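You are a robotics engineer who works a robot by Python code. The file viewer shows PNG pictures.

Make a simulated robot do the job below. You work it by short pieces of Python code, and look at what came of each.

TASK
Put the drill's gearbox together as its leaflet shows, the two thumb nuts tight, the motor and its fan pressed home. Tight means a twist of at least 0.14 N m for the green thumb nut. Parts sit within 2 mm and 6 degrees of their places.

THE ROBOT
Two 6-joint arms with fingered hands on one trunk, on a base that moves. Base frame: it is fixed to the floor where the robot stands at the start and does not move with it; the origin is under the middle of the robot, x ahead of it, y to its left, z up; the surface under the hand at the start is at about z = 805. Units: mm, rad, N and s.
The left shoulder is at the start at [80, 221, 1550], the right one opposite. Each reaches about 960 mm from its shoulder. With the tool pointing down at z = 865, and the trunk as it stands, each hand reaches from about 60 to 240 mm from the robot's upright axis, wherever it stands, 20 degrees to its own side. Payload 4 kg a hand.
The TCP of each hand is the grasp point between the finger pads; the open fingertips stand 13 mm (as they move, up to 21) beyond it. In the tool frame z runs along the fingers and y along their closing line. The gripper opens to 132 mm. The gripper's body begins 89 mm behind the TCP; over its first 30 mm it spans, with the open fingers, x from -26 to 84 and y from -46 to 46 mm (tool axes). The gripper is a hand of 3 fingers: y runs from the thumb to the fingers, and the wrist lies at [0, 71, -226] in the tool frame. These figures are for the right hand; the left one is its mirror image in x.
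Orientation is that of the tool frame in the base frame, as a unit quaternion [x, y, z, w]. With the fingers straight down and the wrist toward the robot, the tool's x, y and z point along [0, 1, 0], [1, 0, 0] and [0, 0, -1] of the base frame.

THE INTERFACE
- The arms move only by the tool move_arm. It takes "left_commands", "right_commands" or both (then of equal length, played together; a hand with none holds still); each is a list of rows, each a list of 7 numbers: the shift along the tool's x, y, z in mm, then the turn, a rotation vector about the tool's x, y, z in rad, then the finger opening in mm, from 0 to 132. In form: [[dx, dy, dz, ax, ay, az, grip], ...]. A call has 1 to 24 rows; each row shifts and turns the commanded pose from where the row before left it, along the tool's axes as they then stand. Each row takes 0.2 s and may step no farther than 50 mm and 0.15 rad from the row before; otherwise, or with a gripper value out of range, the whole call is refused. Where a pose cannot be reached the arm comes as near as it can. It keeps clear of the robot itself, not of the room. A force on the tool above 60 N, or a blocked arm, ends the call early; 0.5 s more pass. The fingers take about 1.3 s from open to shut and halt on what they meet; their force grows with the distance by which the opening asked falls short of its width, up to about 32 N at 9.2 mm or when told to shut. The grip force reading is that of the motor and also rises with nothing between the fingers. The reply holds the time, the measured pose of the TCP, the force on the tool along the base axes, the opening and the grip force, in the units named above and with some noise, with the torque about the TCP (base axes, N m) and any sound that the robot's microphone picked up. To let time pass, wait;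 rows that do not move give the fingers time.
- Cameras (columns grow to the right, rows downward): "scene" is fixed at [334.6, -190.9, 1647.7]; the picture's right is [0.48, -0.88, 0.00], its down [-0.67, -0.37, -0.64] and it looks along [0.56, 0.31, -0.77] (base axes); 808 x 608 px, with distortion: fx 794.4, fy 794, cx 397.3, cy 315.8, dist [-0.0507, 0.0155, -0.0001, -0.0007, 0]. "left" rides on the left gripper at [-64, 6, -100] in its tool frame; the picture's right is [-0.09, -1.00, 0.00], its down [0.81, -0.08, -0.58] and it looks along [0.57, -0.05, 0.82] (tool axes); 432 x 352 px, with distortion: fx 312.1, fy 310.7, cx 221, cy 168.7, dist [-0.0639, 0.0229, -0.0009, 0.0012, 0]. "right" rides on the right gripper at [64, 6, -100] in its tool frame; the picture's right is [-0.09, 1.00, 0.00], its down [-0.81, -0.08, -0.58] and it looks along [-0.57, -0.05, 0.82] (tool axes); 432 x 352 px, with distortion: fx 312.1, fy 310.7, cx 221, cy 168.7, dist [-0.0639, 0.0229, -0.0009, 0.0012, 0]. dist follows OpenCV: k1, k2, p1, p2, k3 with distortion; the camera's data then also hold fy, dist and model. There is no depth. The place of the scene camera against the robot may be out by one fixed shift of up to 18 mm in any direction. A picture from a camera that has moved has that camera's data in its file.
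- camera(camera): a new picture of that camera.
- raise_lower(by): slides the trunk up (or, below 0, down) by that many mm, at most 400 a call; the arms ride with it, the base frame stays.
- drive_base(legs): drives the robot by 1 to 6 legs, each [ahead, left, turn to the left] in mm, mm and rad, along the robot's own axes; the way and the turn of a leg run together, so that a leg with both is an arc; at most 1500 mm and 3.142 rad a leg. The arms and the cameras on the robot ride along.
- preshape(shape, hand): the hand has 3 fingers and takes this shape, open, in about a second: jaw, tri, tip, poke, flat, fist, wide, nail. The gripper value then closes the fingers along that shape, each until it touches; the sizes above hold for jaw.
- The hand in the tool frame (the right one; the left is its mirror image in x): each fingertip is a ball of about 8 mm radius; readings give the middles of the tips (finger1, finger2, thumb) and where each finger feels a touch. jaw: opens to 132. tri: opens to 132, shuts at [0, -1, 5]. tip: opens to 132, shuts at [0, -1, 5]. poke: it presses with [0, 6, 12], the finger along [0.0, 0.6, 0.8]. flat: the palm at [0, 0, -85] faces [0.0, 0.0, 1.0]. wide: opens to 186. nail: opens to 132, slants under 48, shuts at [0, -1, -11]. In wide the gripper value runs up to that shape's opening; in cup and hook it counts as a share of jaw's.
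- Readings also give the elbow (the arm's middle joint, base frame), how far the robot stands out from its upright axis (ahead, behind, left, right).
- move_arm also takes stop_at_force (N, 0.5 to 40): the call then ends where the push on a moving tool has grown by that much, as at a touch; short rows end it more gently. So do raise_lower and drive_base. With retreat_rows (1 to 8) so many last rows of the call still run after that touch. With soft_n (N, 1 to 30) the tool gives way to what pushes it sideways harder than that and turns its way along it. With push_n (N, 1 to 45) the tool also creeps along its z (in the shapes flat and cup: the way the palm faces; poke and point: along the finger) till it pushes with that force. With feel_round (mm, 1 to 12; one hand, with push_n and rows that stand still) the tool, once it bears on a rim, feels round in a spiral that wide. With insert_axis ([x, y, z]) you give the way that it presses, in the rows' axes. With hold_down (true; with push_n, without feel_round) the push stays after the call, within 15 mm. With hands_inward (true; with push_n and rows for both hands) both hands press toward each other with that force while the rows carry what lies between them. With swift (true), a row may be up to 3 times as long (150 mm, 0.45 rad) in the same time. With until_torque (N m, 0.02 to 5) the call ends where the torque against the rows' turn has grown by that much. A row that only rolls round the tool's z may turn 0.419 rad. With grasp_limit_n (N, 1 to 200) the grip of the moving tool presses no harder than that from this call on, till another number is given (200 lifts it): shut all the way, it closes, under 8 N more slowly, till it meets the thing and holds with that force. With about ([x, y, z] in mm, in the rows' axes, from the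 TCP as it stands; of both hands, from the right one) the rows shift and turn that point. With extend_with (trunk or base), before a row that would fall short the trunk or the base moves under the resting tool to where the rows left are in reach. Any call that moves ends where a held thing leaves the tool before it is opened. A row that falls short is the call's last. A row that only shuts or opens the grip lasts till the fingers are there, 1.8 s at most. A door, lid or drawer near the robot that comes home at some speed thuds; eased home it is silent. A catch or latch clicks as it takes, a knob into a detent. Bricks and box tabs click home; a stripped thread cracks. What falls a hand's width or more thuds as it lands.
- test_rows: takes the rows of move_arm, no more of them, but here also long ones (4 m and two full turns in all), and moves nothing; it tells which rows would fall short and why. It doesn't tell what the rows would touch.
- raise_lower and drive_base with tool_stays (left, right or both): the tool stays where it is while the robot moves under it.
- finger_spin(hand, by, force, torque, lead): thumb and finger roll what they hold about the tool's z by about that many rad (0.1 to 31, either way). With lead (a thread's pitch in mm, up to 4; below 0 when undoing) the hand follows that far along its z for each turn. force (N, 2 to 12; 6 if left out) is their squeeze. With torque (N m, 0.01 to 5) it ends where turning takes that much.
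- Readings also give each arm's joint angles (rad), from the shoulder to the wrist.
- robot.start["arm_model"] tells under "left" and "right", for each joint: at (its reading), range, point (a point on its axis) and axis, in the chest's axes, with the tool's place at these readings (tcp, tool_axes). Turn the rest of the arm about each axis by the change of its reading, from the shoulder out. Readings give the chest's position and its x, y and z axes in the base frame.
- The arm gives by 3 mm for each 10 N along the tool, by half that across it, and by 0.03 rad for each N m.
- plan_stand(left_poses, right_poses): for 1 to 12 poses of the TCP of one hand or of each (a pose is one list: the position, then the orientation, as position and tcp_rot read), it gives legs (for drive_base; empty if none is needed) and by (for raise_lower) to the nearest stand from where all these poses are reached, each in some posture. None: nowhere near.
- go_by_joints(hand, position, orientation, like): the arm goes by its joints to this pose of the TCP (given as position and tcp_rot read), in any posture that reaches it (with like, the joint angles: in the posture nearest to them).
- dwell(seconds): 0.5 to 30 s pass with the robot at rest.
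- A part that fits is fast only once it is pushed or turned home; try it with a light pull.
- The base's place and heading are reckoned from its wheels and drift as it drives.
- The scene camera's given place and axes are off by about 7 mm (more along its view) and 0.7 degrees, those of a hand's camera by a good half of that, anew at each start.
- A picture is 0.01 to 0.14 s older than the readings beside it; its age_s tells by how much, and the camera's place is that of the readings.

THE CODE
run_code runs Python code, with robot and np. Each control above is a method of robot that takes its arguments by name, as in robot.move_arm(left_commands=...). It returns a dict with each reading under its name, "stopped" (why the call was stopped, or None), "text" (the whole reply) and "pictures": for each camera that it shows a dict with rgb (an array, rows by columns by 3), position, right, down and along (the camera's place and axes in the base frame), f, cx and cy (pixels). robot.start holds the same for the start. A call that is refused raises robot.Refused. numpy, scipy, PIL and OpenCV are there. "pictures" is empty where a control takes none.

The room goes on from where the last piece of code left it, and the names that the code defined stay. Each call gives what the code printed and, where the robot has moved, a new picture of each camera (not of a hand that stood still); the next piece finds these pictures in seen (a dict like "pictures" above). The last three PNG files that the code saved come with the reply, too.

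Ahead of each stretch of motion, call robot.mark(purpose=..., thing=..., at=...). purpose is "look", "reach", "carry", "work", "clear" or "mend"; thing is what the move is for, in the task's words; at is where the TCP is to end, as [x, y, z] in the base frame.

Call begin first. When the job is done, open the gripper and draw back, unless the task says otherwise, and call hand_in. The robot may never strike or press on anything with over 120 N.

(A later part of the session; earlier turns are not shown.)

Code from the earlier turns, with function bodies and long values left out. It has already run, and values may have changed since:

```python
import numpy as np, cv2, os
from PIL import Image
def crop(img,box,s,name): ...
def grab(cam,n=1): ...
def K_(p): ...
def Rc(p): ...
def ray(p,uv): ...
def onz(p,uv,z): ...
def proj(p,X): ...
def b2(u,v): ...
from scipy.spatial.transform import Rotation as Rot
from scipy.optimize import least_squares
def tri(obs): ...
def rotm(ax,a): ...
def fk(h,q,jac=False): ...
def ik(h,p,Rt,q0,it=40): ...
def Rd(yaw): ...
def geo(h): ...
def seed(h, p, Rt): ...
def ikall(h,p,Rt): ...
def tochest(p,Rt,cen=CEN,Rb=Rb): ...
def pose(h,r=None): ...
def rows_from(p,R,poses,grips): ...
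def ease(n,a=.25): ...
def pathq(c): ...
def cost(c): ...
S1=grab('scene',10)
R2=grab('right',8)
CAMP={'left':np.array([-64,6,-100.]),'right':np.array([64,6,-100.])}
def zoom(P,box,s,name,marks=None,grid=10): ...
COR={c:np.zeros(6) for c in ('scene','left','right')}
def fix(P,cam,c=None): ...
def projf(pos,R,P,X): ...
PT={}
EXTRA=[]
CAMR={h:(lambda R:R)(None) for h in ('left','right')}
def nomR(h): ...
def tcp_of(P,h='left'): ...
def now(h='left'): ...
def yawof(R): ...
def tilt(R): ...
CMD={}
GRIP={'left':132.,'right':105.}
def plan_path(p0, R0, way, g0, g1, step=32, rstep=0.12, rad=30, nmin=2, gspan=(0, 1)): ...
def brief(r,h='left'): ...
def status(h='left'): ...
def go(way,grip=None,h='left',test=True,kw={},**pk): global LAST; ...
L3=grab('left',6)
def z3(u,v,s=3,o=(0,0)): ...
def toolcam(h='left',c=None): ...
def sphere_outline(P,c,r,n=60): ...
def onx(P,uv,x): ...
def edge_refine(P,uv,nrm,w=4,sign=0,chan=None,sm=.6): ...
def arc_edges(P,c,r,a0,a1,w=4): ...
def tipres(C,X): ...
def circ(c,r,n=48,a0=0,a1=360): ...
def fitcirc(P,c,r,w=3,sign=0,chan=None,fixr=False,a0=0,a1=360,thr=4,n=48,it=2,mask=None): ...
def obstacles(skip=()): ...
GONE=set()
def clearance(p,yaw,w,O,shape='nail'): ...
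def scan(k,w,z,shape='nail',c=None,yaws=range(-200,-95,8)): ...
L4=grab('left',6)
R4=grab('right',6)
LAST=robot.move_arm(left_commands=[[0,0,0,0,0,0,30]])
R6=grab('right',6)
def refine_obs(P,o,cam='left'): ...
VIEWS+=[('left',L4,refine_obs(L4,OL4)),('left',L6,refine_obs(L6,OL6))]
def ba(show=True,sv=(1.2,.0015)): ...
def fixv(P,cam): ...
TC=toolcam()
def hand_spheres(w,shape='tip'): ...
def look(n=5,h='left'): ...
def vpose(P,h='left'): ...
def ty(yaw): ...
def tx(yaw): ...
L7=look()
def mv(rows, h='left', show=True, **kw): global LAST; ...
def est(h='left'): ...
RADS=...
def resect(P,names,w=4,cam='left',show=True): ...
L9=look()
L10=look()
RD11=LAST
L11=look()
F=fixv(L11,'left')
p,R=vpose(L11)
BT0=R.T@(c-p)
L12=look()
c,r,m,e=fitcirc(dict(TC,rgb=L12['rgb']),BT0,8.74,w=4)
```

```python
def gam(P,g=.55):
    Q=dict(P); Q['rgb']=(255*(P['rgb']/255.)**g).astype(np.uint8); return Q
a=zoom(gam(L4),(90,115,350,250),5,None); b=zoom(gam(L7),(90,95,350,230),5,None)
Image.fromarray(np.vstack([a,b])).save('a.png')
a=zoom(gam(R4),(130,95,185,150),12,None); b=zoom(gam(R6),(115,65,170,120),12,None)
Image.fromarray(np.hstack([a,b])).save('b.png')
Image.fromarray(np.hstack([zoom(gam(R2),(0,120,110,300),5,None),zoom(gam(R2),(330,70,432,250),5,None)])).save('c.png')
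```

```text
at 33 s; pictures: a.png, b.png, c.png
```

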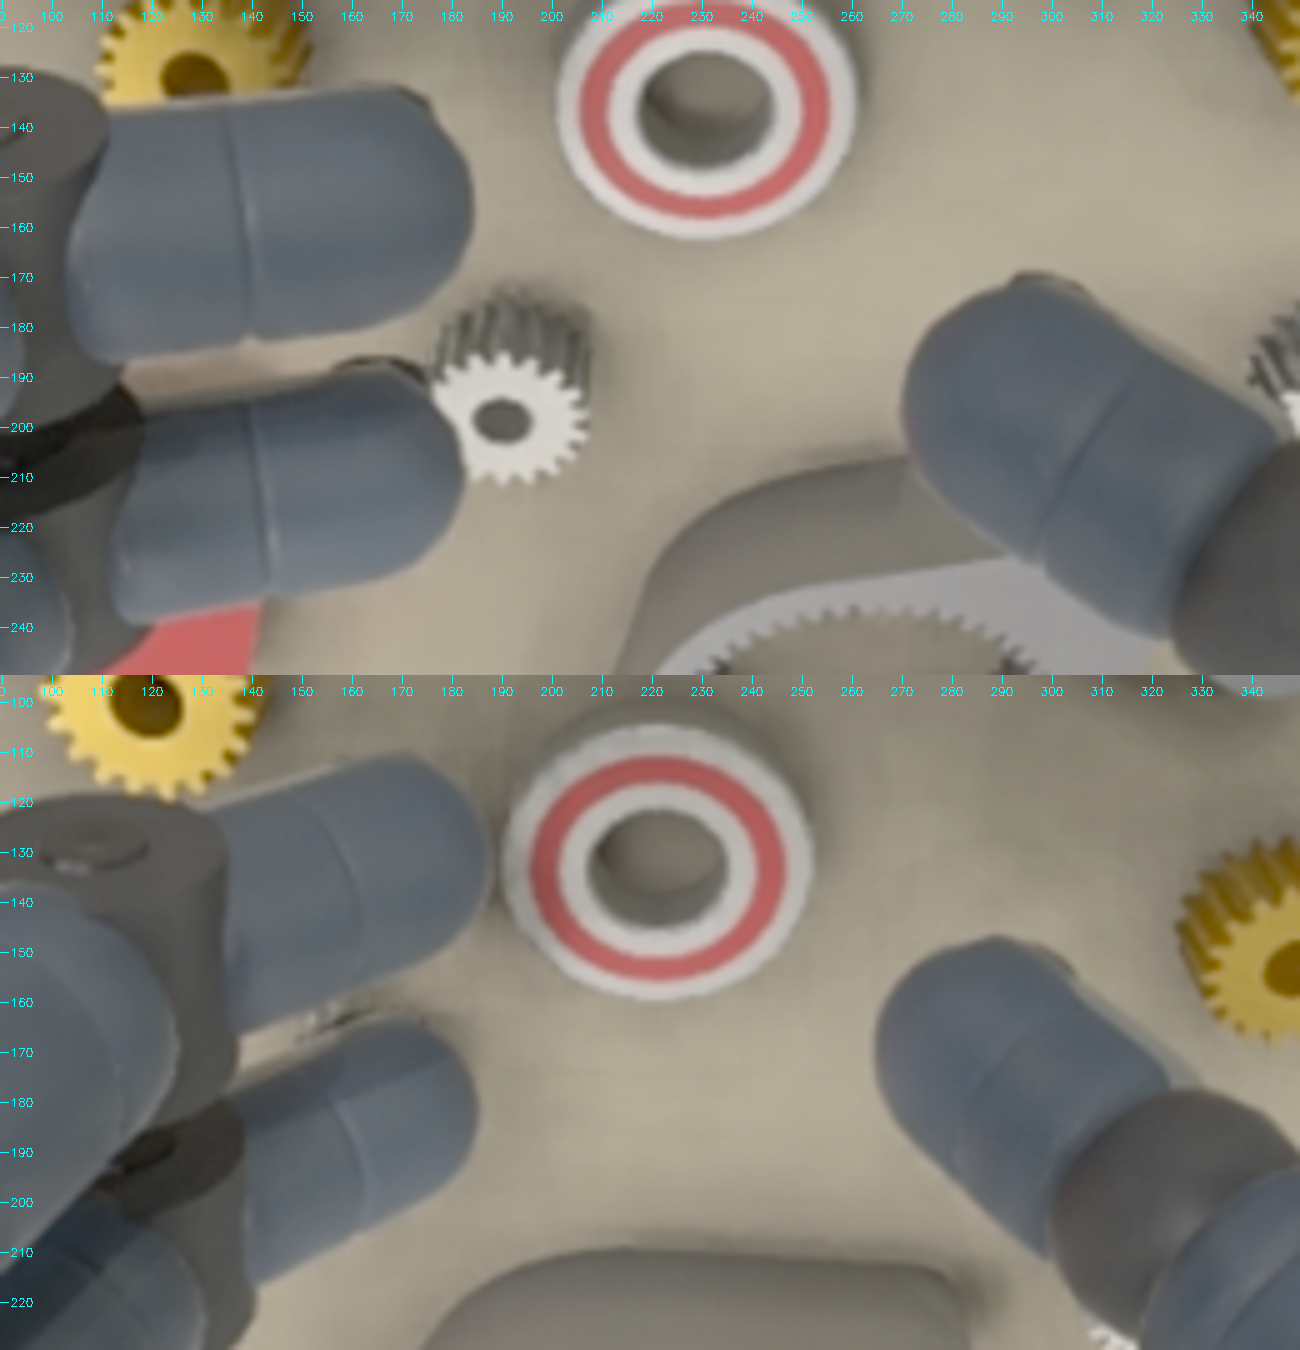

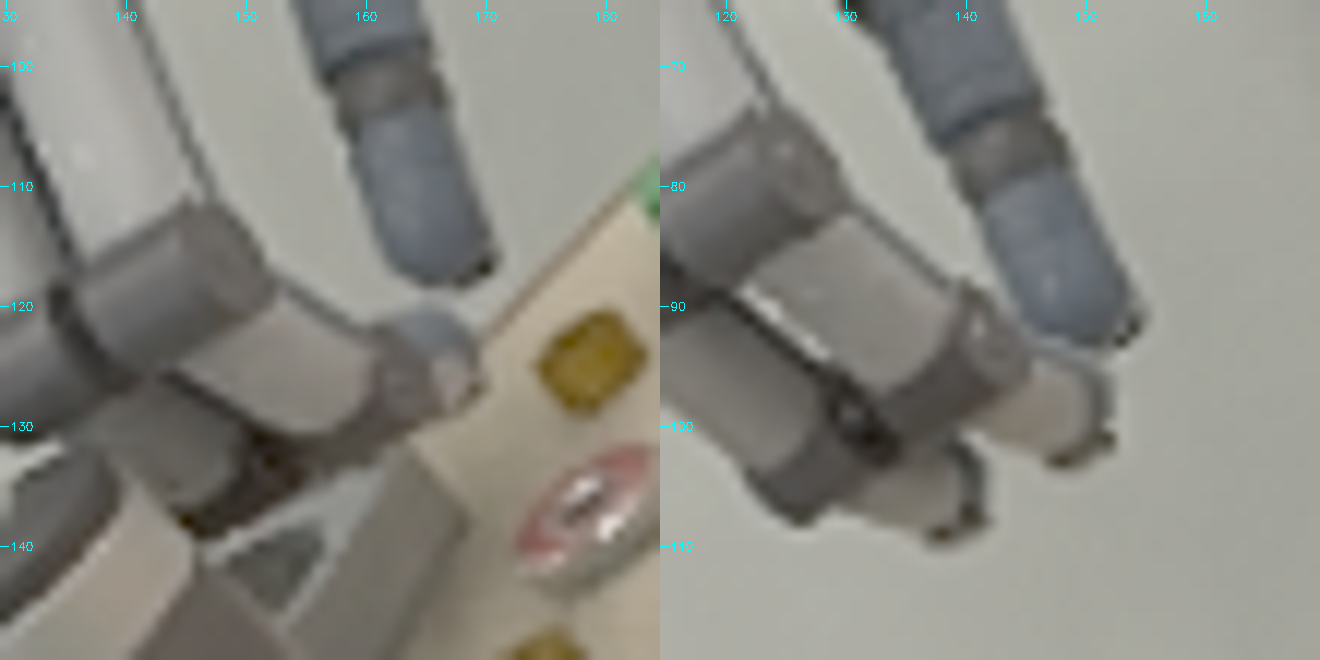

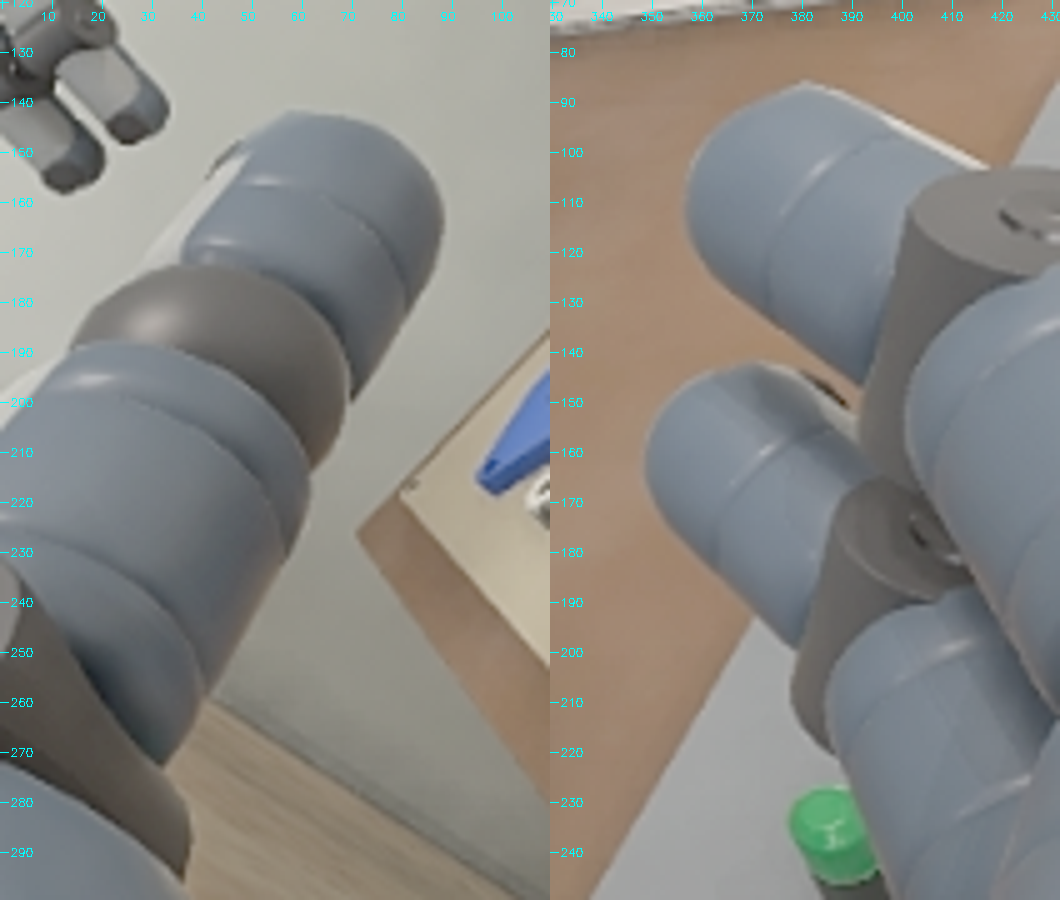

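```python
def circle3(T):
    T=np.array(T); return least_squares(lambda x:np.linalg.norm(T[:,:2]-x[:2],axis=1)-x[2],[0,0,13]).x
print(circle3([[-7.5,12.4,10.2],[7.1,11.3,11.0],[-1.3,-12.1,10.4]]),circle3(RD11['left_touch']))
PT['bear0']=PT['bear'].copy()
def centre_px(P,c,r):
    F=fixv(P,'left'); cc,rr,m,e=fitcirc(F,c,r,w=3); return proj(F,cc),cc
u9,_=centre_px(L9,[964.57,161.68,819.97],8.72); u11,_=centre_px(L11,[964.09,161.6,819.97],8.72); print(u9,u11)
TOUCH=[(np.array([-.8,1.0,10.45]),u9),(np.array([0.0,1.2,7.15]),u11)]
VIEWS.append(('left',L10,{k:v for k,v in resect(L10,['g1','rAF','rBL','rBR']).items()}))
def touchres(C,X):
    c=C[1]; R=CAMR['left']@Rot.from_rotvec(c[3:]).as_matrix(); pos=CAMP['left']+CAMR['left']@c[:3]
    a=((projf(pos,R,L3,np.array([t for t,u in TOUCH]))-np.array([u for t,u in TOUCH]))/1.).ravel()
    # camera height over the bearing top at L10 equals tool depth 7.1
    hz=(fixv(L10,'left')['position'][2]-X('bear')[2])
    return a
def depthres(C,X):
    c=C[1]; pos=CAMP['left']+CAMR['left']@c[:3]
    return np.array([(7.1-pos[2]-HCAM)/.3])
HCAM=fixv(L10,'left')['position'][2]-PT['bear'][2]; print('cam height',HCAM)
EXTRA[:]=[lambda C,X:tipres(C,X)/4,touchres,depthres]
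ba(); TC=toolcam(); print(TC['position'],tipres(np.array([COR[c] for c in ('scene','left','right')]),None)*1.5)
print(PT['bear'],PT['matB'],PT['g2'],vpose(L10)[0],fixv(L10,'left')['position'][2]-PT['bear'][2])
print('nail thumb DIP',onx(TC,(354,231),0),'tip c',onx(TC,(294,196),0),'ridge',onx(TC,(291,171),-3),'nail',onx(TC,(299,170),0))
print('tip thumb DIP',onx(TC,(325,203),0),'tip c',onx(TC,(288,169.5),0),'ridge',onx(TC,(289,147),-3),'nail',onx(TC,(301,151),0))
print('nail f DIP',onx(TC,z3(248,422),-21.5),'tip f DIP',onx(TC,z3(326,390),-21.5))
T10=[[-12.2,20.3,14.1],[10.5,20.4,13.7],[-0.3,-25.0,14.6]]
zoom(gam(L10),(90,95,350,230),5,'a.png',[proj(TC,t) for t in T10]+[sphere_outline(TC,t,8) for t in L10['tips']]);
```

```text
[-1.02  1.01 13.11] [ 0.25  0.88 14.09]
[223.97 156.19] [223.41 160.7 ]
resect ['rAF', 'rBL', 'rBR', 'g1'] dv-prior [-1.26 -1.19 -0.15] [-0.03  0.01  0.02] res 0.11 tcp [965.31 161.64 823.77]
cam height 100.52352055078143
scene [-6.87  4.84  6.03] [ 0.43 -0.25  0.41] sd [3.2  2.76 4.  ] [0.15 0.18 0.17]
left [-2.03 -5.75  3.8 ] [ 0.21  0.08 -0.24] sd [0.4  0.35 0.43] [0.1  0.15 0.16]
right [ 0.78  1.02 -0.4 ] [ 0.13 -0.23  0.19] sd [1.74 1.61 1.93] [0.14 0.16 0.14]
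scene 35 rms 0.26 dv [-0.01  0.02 -0.03] [ 0. -0. -0.] rd  cmd  []
left 25 rms 0.20 dv [ 1.1   0.87 -0.22] [0.04 0.02 0.09] rd [ 2.2   0.48 -0.49] cmd [0. 0. 0.] []
right 21 rms 0.48 dv [-0.15 -0.17 -0.21] [ 0.03 -0.   -0.  ] rd  cmd  [('blueF', 1.3), ('sRb', 1.1)]
left 16 rms 0.12 dv [0.94 0.22 0.89] [ 0.02 -0.03 -0.  ] rd  cmd [-0.7   0.55  1.45] []
left 8 rms 0.14 dv [ 0.34  1.02 -0.12] [ 0.02 -0.01 -0.02] rd [ 0.61  2.19 -1.34] cmd [0.91 0.99 0.36] []
left 10 rms 0.14 dv [-0.16 -0.09  0.02] [-0.01 -0.01 -0.06] rd [ 0.31 -1.02  0.73] cmd [-1.69 -0.62  1.53] []
left 6 rms 0.09 dv [-0.99 -0.05 -1.06] [ 0.    0.04 -0.  ] rd [-1.22 -0.63 -1.59] cmd [-1.22 -0.22  0.81] []
left 6 rms 0.11 dv [-0.31 -0.78 -0.09] [-0.04  0.01  0.01] rd [ 0.79 -1.36 -0.14] cmd [ 0.4  -0.68 -0.07] []
left 4 rms 0.07 dv [-0.69 -1.04  0.82] [-0.02 -0.01  0.01] rd [ 0.05 -0.86  1.74] cmd [ 0.02 -0.43  0.87] []
[-66.32   8.27 -93.59] [-0.6   4.21 -1.77  7.49  3.98  7.07 -4.47 -0.05 -4.53  3.57  1.4   2.27]
[963.74 161.12 816.9 ] [1093.79  222.21  809.39] [921.41 144.09 818.72] [965.86 162.23 823.88] 100.50821070360837
nail thumb DIP [  0.   -39.45 -26.12] tip c [  0.   -23.22 -10.98] ridge [ -3.   -23.45  -0.18] nail [  0.   -28.34   5.39]
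tip thumb DIP [  0.   -33.56 -13.52] tip c [  0.   -23.92   5.11] ridge [ -3.   -25.85  17.43] nail [  0.   -32.26  20.16]
nail f DIP [-21.5   41.85 -20.97] tip f DIP [-21.5   36.9  -13.92]
at 33 s; pictures: a.png
```

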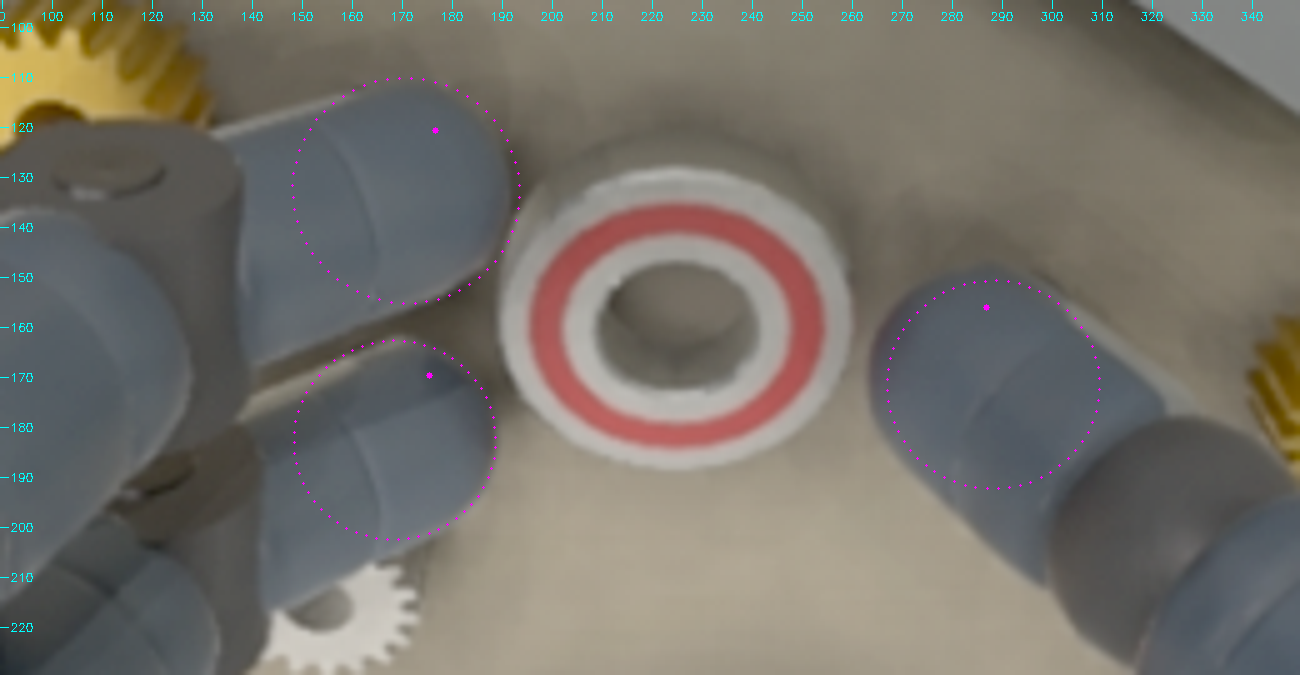

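```python
ZM=float(PT['matB'][2])
o=resect(L12,['g2','g1','rAF','rBL','rBR']); F=fixv(L12,'left'); p,R=vpose(L12)
c,r,m,e=fitcirc(F,onz(F,(223,146),PT['bear'][2]),8.74,w=3,fixr=True); print(c,r,m,len(e),R.T@(c-p)); BEAR=c
def hand_spheres(w,shape='tip'):
    S=[]
    for x,sg,r in ((-12,1,7.8),(12,1,7.8),(0,-1,8.7)):
        y0=w/2+8.5; k=np.clip((w-30)/100,0,1)
        if shape=='nail': ch=[(y0,-11 if sg>0 else -12.2,r),(y0+(21 if sg>0 else 16),-22 if sg>0 else -26.5,r+1.2),(61+(w-30)*.3,-52,11.5),(32,-92,12)]
        else: ch=[(y0,5,r),(y0+(15 if sg>0 else 10)*(1-k),-14-6*k,r+1.5),(54+22*k,-45,11.5),(32,-92,12)]
        for a,b in zip(ch[:-1],ch[1:]):
            for t in np.linspace(0,1,7): v=np.array(a)*(1-t)+np.array(b)*t; S.append((x,sg*v[0],v[1],v[2]))
    S+=[(-66,8,-100,24),(-45,3,-110,12),(0,0,-115,46)]
    return np.array(S)
O=obstacles(('bear',))
for yaw in (-148,-145,-142,-139,-136):
    pp=np.r_[(BEAR-3*ty(yaw))[:2],ZM-2.5]
    print(yaw,[clearance(pp,yaw,29,[o for o in O if o[0]==k],'nail') for k in ('g2','w2','motor','g1','w1')])
zoom(L12,(160,90,290,200),7,'a.png',[e]);
```

```text
resect ['rAF', 'rBL', 'rBR', 'g2', 'g1'] dv-prior [ 0.24 -0.12 -0.68] [ 0.02 -0.   -0.05] res 0.14 tcp [966.49 162.74 833.4 ]
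[964.42 162.15 816.9 ] 8.74 0.03901095080247785 34 [-0.82  1.97 16.5 ]
-148 [(-0.6, 'g2'), (5.6, 'w2'), (2.7, 'motor'), (6.9, 'g1'), (30.5, 'w1')]
-145 [(-1.1, 'g2'), (4.4, 'w2'), (4.7, 'motor'), (6.8, 'g1'), (32.3, 'w1')]
-142 [(-1.5, 'g2'), (3.0, 'w2'), (7.0, 'motor'), (6.9, 'g1'), (34.2, 'w1')]
-139 [(-1.6, 'g2'), (1.7, 'w2'), (9.5, 'motor'), (7.2, 'g1'), (36.2, 'w1')]
-136 [(-1.6, 'g2'), (0.5, 'w2'), (12.2, 'motor'), (7.8, 'g1'), (38.2, 'w1')]
at 33 s; pictures: a.png
```

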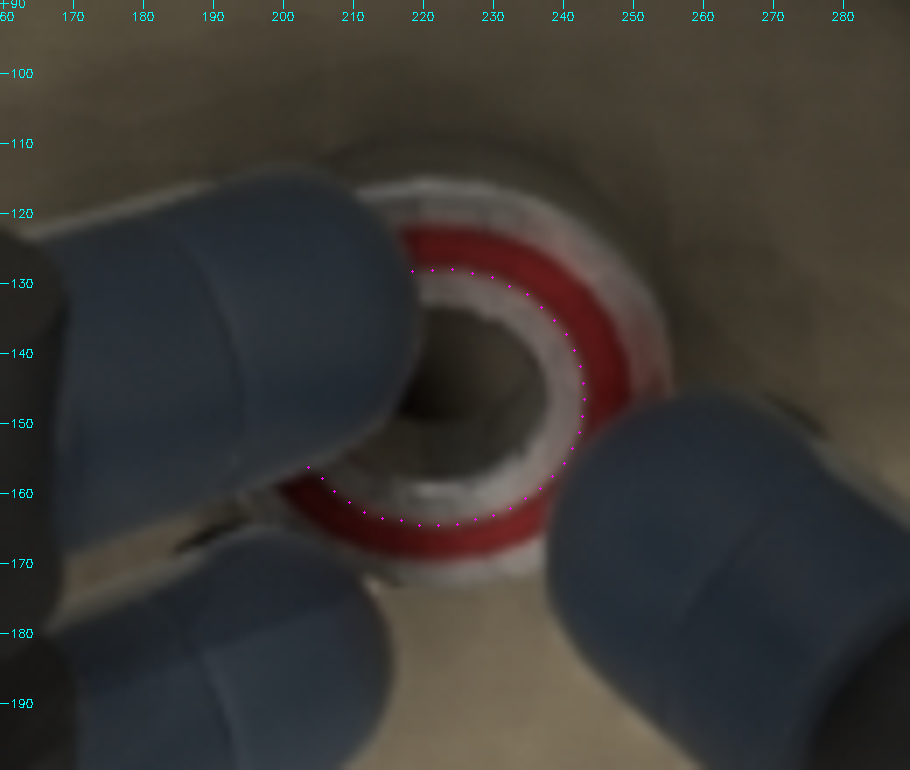

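```python
robot.mark(purpose='mend',thing='bearing',at=[966.5,163.5,808])
GRIP['left']=10
mv([((0,0,6,1),30),((0,0,12,2),50),((0,0,8,2),70)],show=False)
LAST=robot.preshape(shape='nail',hand='left'); GRIP['left']=132
tgt=BEAR-3*ty(-145); d=tgt-CMD['left'][0]
mv([((0,0,0,0),29),((0,0,-1,0),29),((0,0,-2,0),29),((0,0,-4,0),29),((d[0]/3,d[1]/3,-7,-2),29),((d[0]/3,d[1]/3,-9,-3),29),((d[0]/3,d[1]/3,-8,-3),29),((0,0,-4,0),29)])
L13=look(); o=resect(L13,['g1','rAF','rBR']); F=fixv(L13,'left'); p,R=vpose(L13)
c,r,m,e=fitcirc(F,BEAR,8.74,w=3); print(c,r,m,len(e),R.T@(c-p),yawof(R),tilt(R))
zoom(L13,(40,60,400,300),3.5,'a.png',[e]);
```

```text
t 39.7 stop: None | F [0.6, -0.1, 0.4] T [-0.02, -0.01, 0.03] w 28.3 ff 0.1
   left_fingertips: [[-12.2, 21.9, -11.3], [12.5, 22.0, -11.0], [-0.3, -23.2, -11.6]]
   est [967.96 163.56 822.78] moved [ -0.04   1.53 -36.35] cmd [966.88 163.87 825.08] yaw -144.74
resect ['g1', 'rAF', 'rBR'] dv-prior [-0.74  0.25  1.12] [-0.01  0.   -0.01] res 0.05 tcp [967.22 163.81 823.89]
[968.83 167.93 816.9 ] 14.957731268745729 0.029310817443473525 7 [-2.45 -3.72  6.97] -144.75299754082522 [-0.19 -0.23]
at 40 s; pictures: scene, left, a.png
```

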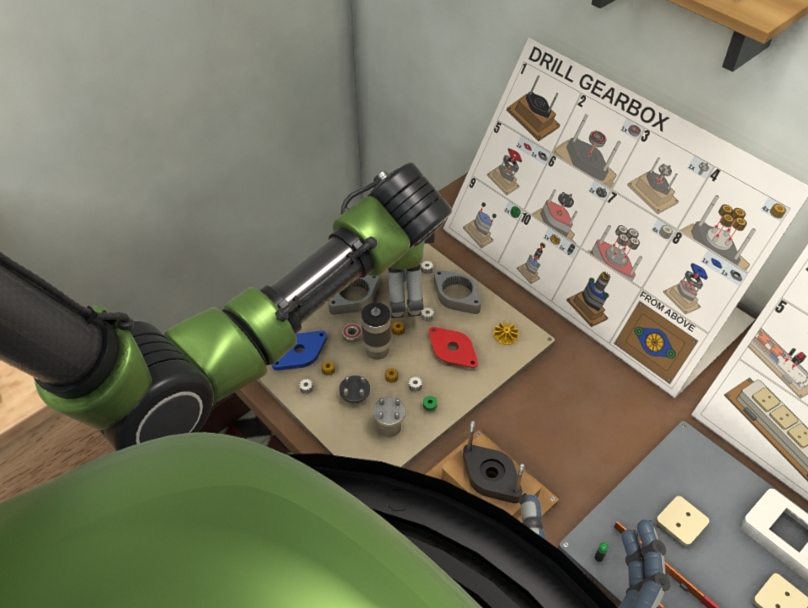

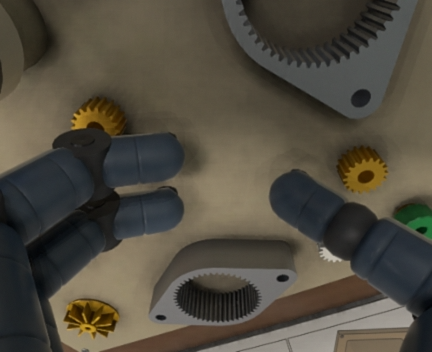

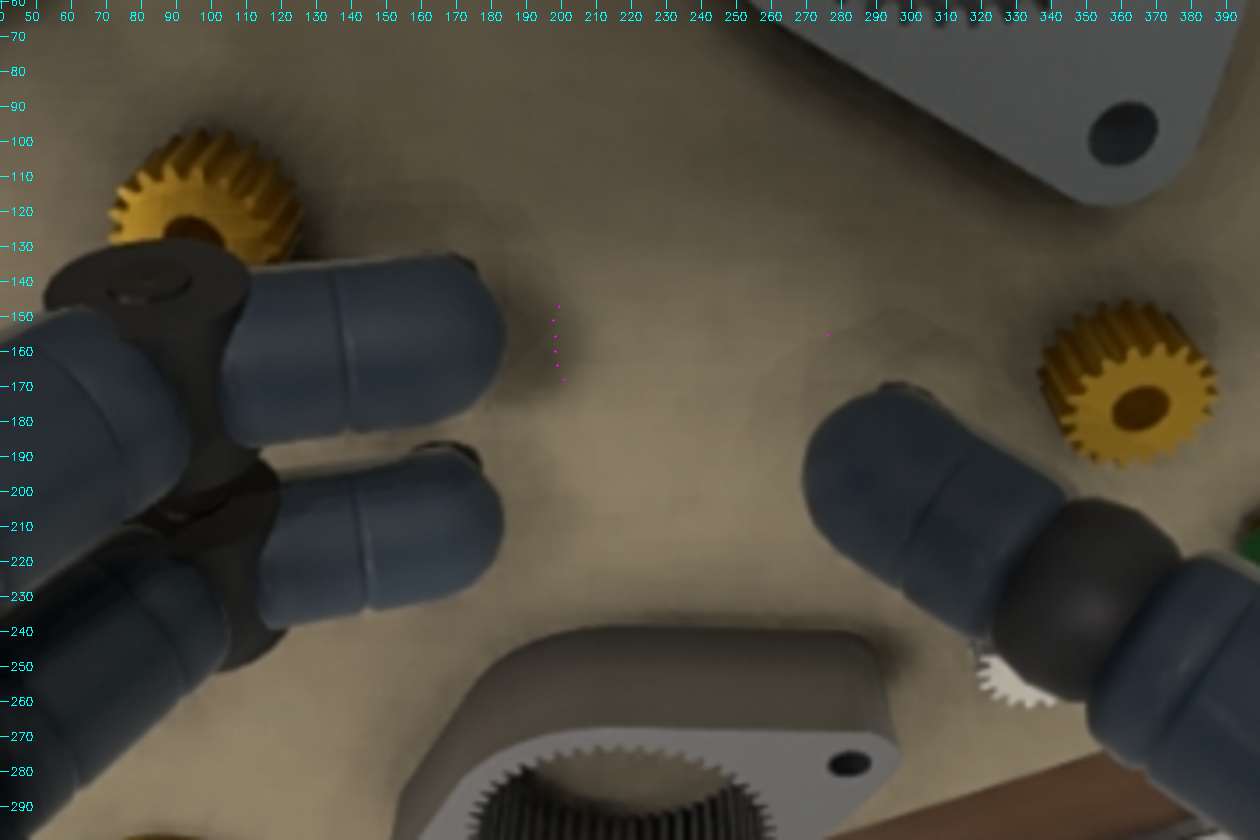

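```python
S13=grab('scene',8); R13=grab('right',6)
Image.fromarray(np.hstack([zoom(S1,(260,260,440,420),4.4,None),zoom(S13,(260,260,440,420),4.4,None)])).save('a.png')
Image.fromarray(np.hstack([zoom(R2,(85,95,215,235),6,None),zoom(R13,(85,95,215,235),6,None)])).save('b.png')
SF=fixv(S1,'scene'); SF['rgb']=S13['rgb']
c,r,m,e=fitcirc(SF,onz(SF,(351,331),PT['bear'][2]),10,w=2,sign=0); print(c,r,m,onz(SF,(351,331),PT['bear'][2]))
for k in ('mtip','rAN','blueF','g3','silver','dark'): print(k,PT[k])
```

```text
[884.1  195.15 816.9 ] 10.06115570662221 0.45906642426933963 [884.78 195.17 816.9 ]
mtip [878.4  151.42 896.18]
rAN [910.77 238.79 826.88]
blueF [861.67 227.9  816.38]
g3 [820.48 192.01 818.72]
silver [780.29  78.68 857.01]
dark [800.81 140.67 834.91]
at 40 s; pictures: a.png, b.png
```

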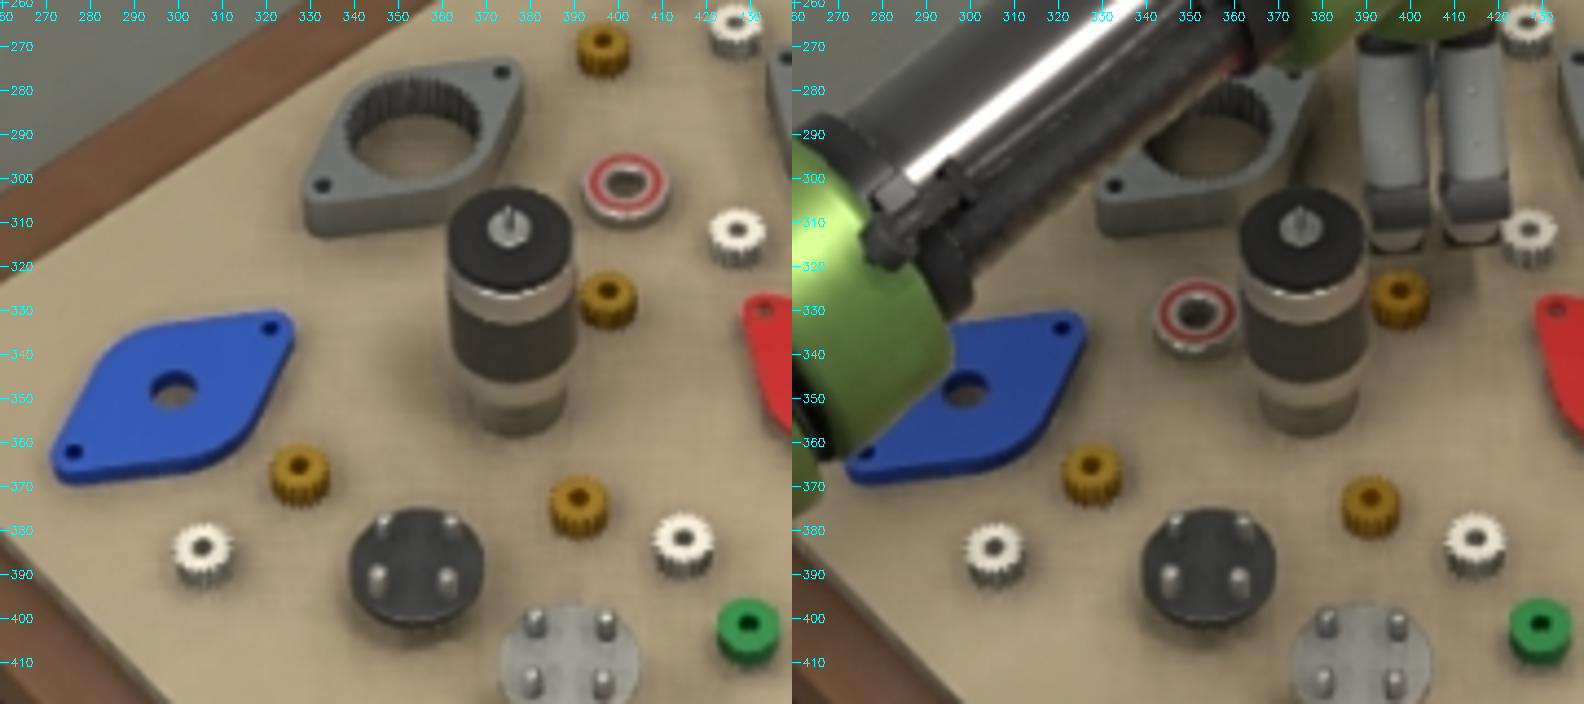

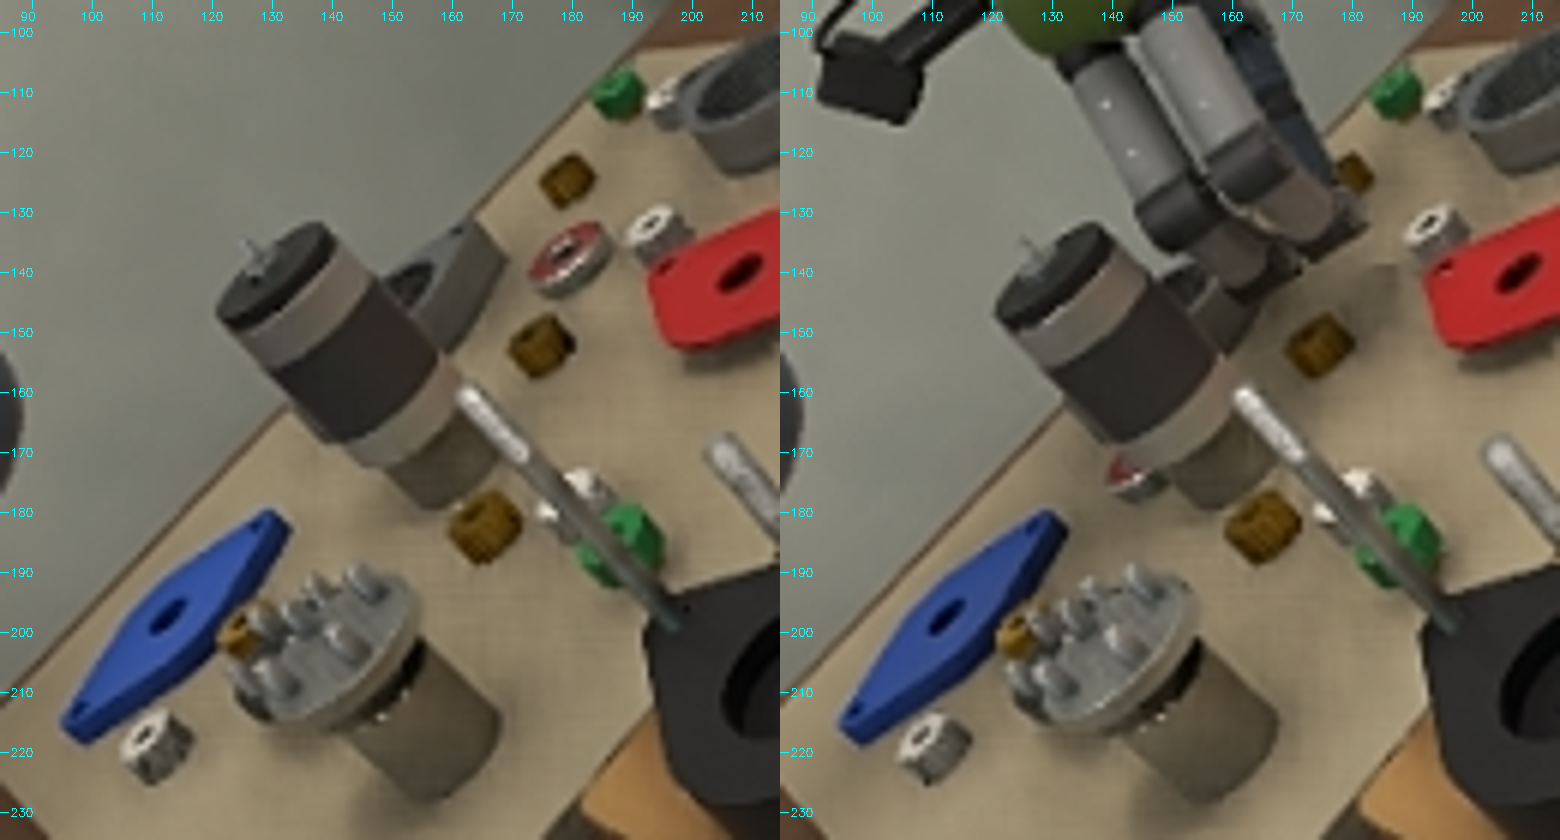

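```python
PT['bear']=PT['bear'].copy(); BEAR=np.array([884.5,195.2,816.9])
OVR={'bear':BEAR}
JC=(PT['sLt']+PT['sRt'])/2; print(JC,PT['sLb'],PT['sRb'])
STACK=[PT['sLb'][2]]
def obstacles(skip=()):
    O=[]; Q=dict(PT); Q.update(OVR)
    def add(k,c,r,zt):
        if k not in skip and k not in GONE: O.append((k,np.array(c[:2]),r,zt))
    for k in ('g1','g2','g3','g4','w1','w2','w3','w4'): add(k,Q[k],8.2,ZM+9.3)
    for k in ('nutA','nutB'): add(k,Q[k],9,ZM+12)
    add('bear',Q['bear'],14,ZM+7.3); add('motor',Q['mtip'],17.6,ZM+79); add('motor',Q['mtip'],2,ZM+87); add('fan',Q['fan'],16,ZM+11)
    add('silver',Q['silver'],18,855); add('dark',Q['dark'],18,833)
    for k,a,b,h in (('ringA','rAN','rAF',17.6),('ringB','rBL','rBR',17.6),('red','redL','redR',9.7),('blue','blueN','blueF',7)):
        m=(Q[a]+Q[b])/2
        for t in np.linspace(-1,1,13): add(k,m+t*(Q[a]-m),25.5-abs(t)*18.5,ZM+h)
    for k in ('sLt','sRt'): add('stud',Q[k],2.6,Q[k][2])
    add('cupS',Q['silver'],14,838); add('cupM',Q['mtip'],14,830)
    return O
SHAPE=['nail']
def clr(p,R,w,O):
    S=hand_spheres(w,SHAPE[0]); X=p+S[:,:3]@R.T; best=(99,'')
    for k,c,r,zt in O:
        dr=np.linalg.norm(X[:,:2]-c,axis=1)-r; dz=X[:,2]-zt
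        d=np.where(dz>0,np.hypot(np.maximum(dr,0),dz),dr)-S[:,3]; best=min(best,(round(float(d.min()),1),k))
    return best
def pathclr(way,grip=None,skip=(),**pk):
    way=[(w[0],Rd(w[1])) for w in way]; P,gs=plan_path(*CMD['left'],way,GRIP['left'],GRIP['left'] if grip is None else grip,**pk); O=obstacles(skip)
    return [clr(p,R,g,O) for (p,R),g in zip(P,gs)]
O=obstacles(('bear',))
for yaw in (-178,-174,-170,-166):
    pp=np.r_[(BEAR-1.5*ty(yaw))[:2],ZM-2.]
    print(yaw,[clr(pp,Rd(yaw),29,[o for o in O if o[0]==k]) for k in ('g3','blue','motor','ringA')],[round(m,2) for q,m in ikall('left',*tochest(pp,Rd(yaw),np.array(LAST['chest position']),np.array(LAST['chest axes']).T)) if q[5]<0])
way=[((972,168,865),-148),((945,203,862),-170),((888,198,850),-173)]
print(pathclr(way,step=22))
```

```text
[764.93 -61.59 907.49] [776.55 -27.59 851.04] [753.14 -95.54 851.01]
-178 [(10.3, 'g3'), (6.4, 'blue'), (-2.7, 'motor'), (2.2, 'ringA')] [np.float64(0.13)]
-174 [(9.4, 'g3'), (8.1, 'blue'), (-2.6, 'motor'), (0.4, 'ringA')] [np.float64(0.22)]
-170 [(8.1, 'g3'), (9.5, 'blue'), (-2.5, 'motor'), (-0.9, 'ringA')] [np.float64(0.31)]
-166 [(7.2, 'g3'), (11.1, 'blue'), (-2.5, 'motor'), (-1.9, 'ringA')] [np.float64(0.4)]
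[(5.4, 'motor'), (9.3, 'motor'), (12.8, 'motor'), (12.1, 'motor'), (6.5, 'motor'), (2.4, 'motor'), (5.1, 'motor'), (7.2, 'motor'), (8.6, 'motor')]
at 40 s; pictures: none, as the robot has not moved
```

```python
_hs=hand_spheres
def hand_spheres(w,shape='tip'):
    S=_hs(w,shape)[:-1]; return np.vstack([S,[(x,y,-109,20) for x in (-8,8) for y in (-26,0,26)]])
way=[((972,168,866),-148),((945,205,864),-172),((890,199,852),-177),((885.8,196,838),-177)]
print(pathclr(way,step=24))
robot.mark(purpose='mend',thing='bearing',at=[885.5,195.3,808])
go(way,step=24)
RADS['g3']=2.95
L14=look(); F=fixv(L14,'left'); p,R=vpose(L14)
c,r,m,e=fitcirc(F,BEAR,8.74,w=4); print(c,r,m,len(e),R.T@(c-p),yawof(R),tilt(R))
zoom(L14,(0,0,432,352),3,'a.png',[e]+[proj(F,PT[k]) for k in PT],grid=20);
```

```text
[(5.4, 'motor'), (9.1, 'motor'), (13.8, 'motor'), (13.9, 'motor'), (9.6, 'motor'), (7.5, 'motor'), (7.1, 'motor'), (9.3, 'motor'), (9.9, 'motor'), (9.4, 'motor')]
t 42.2 stop: None | F [-0.7, -0.3, -0.1] T [-0.04, -0.04, 0.0] w 28.3 ff 0.0
   left_fingertips: [[-12.2, 21.9, -11.3], [12.5, 22.0, -11.0], [-0.3, -23.2, -11.6]]
tcp [886.26 195.8  838.42] yaw -176.61 tilt [-0.01  0.07] | cmd [885.8 196.  838. ] -177.00
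[883.97 194.97 816.9 ] 8.902063196050923 0.3667817122728705 48 [ 0.6   2.6  20.96] -176.60784485074848 [-0.01  0.07]
at 42 s; pictures: scene, left, a.png
```

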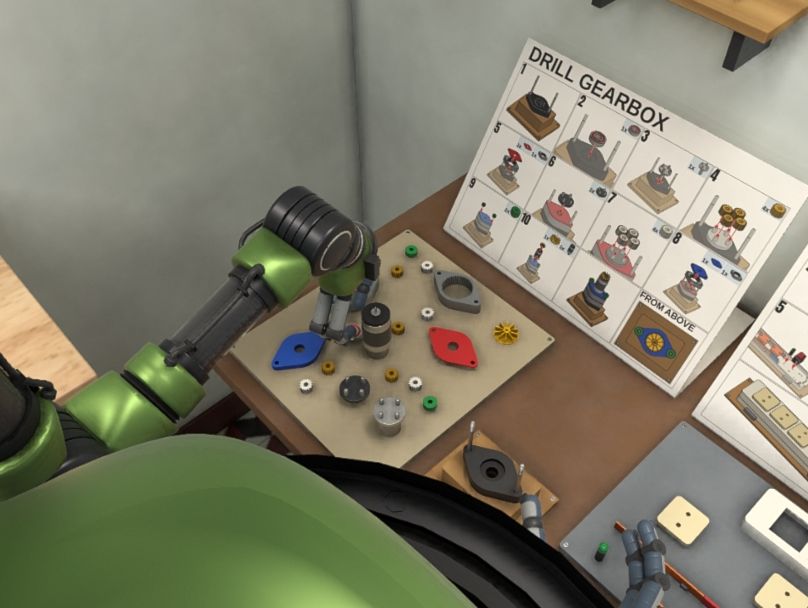

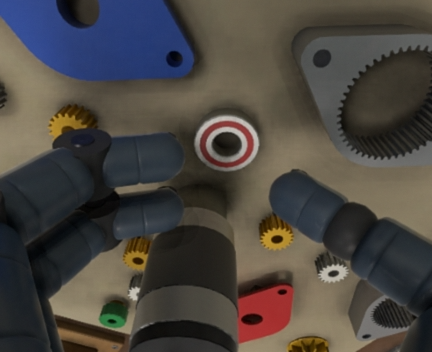

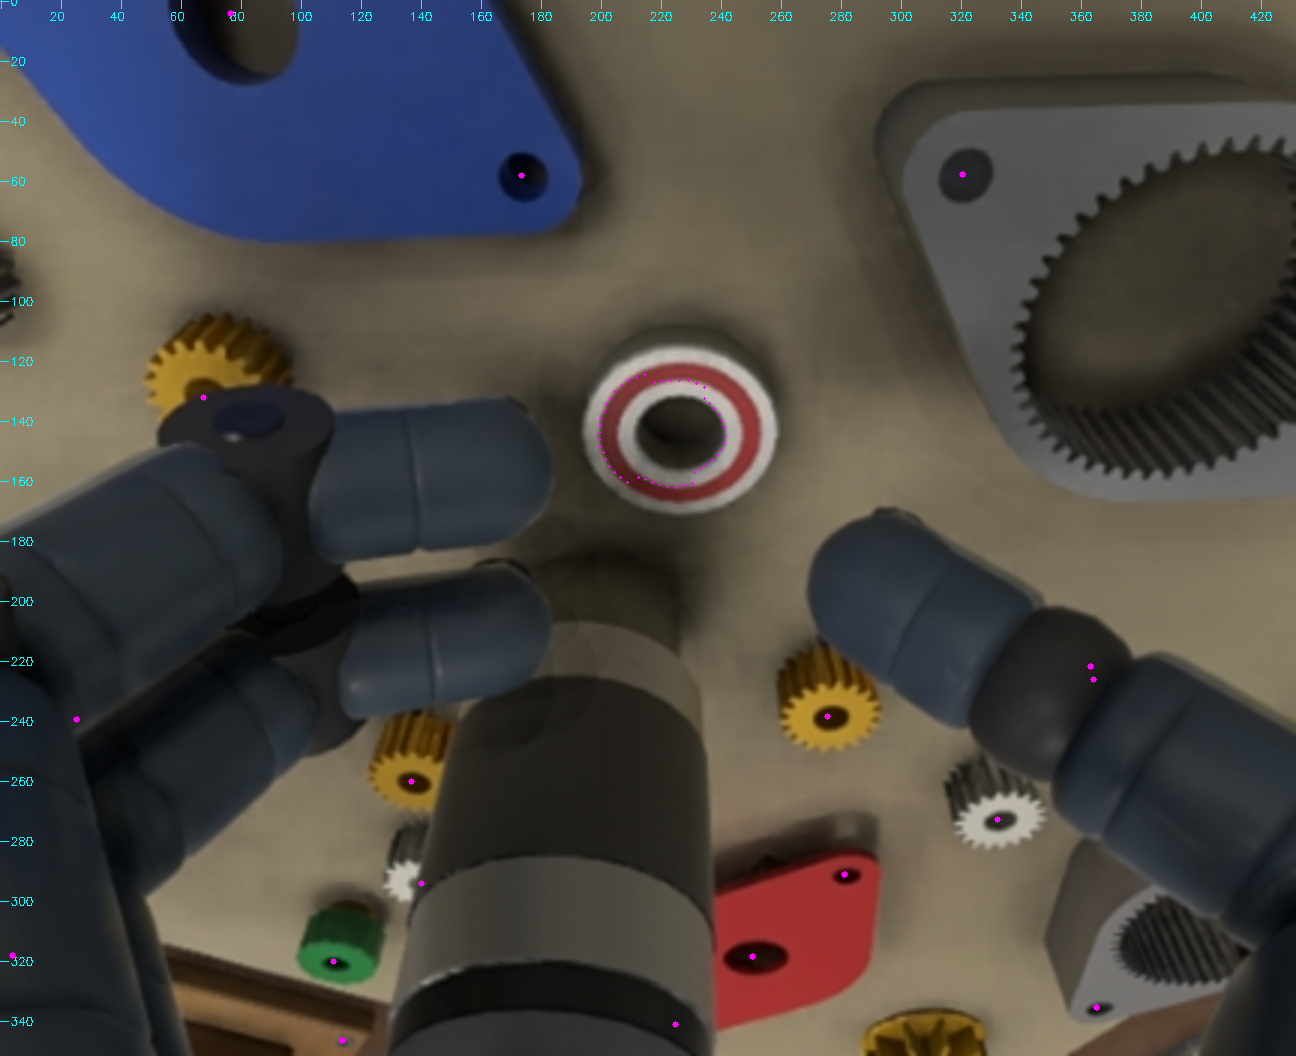

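```python
RADS['red']=6.5
o=resect(L14,['blueF','rAN','g2','w2','g4','redL','rBR']); VIEWS.append(('left',L14,o)); F=fixv(L14,'left'); p,R=vpose(L14)
def fitbear(F,c,w=4):
    c1,r1,m1,e1=fitcirc(F,c,8.74,w=w,sign=1,chan=[1,-1,0]); c2,r2,m2,e2=fitcirc(F,c1,11.4,w=2.5,sign=-1,chan=[1,-1,0])
    return (c1+c2)/2,(round(r1,2),round(r2,2),round(m1,2),round(m2,2)),np.vstack([e1,e2])
c,info,e=fitbear(F,onz(F,(226.7,143.2),816.9)); t=R.T@(c-p); print(c,info,t); BEAR=c; OVR['bear']=c
d=R@np.array([t[0],t[1]-1.3,0])
mv([((d[0]*.5,d[1]*.5,-5),30),((d[0]*.5,d[1]*.5,-9),30),((0,0,-7),30),((0,0,-4),30),((0,0,-2),30)],show=False)
mv([((0,0,-.5),30),((0,0,0),30),((0,0,0),30),((0,0,0),30)],push_n=3)
L15=look(); F=fixv(L15,'left'); p,R=vpose(L15)
c,info,e=fitbear(F,BEAR); print(c,info,R.T@(c-p))
zoom(gam(L15,.7),(60,100,400,300),4,'a.png',[e],grid=20);
```

```text
resect ['blueF', 'rAN', 'g2', 'w2', 'g4', 'redL', 'rBR'] dv-prior [-0.25  0.03 -0.28] [ 0.02  0.03 -0.1 ] res 0.2 tcp [886.28 195.73 837.58]
[886.24 195.34 816.9 ] (np.float64(8.8), np.float64(11.35), 0.04, 0.04) [ 0.42  0.05 20.68]
t 44.6 stop: None | F [0.5, 0.3, 3.7] T [0.01, -0.08, 0.04] w 30.5 ff 0.2
   left_mean force: [0.83, 0.1, 2.32]
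   left_fingertips: [[-12.2, 21.9, -11.3], [12.0, 22.6, -10.2], [0.2, -23.0, -12.1]]
   left_touch: [-, -, [0.1, -23.4, -1.6]]
   est [887.57 195.59 809.6 ] moved [ 0.19  0.11 -1.76] cmd [887.57 195.59 809.6 ] yaw -176.60
[886.76 193.98 816.9 ] (np.float64(8.93), np.float64(11.61), 0.03, 0.04) [ 1.54  0.88 -7.31]
at 45 s; pictures: scene, left, a.png
```

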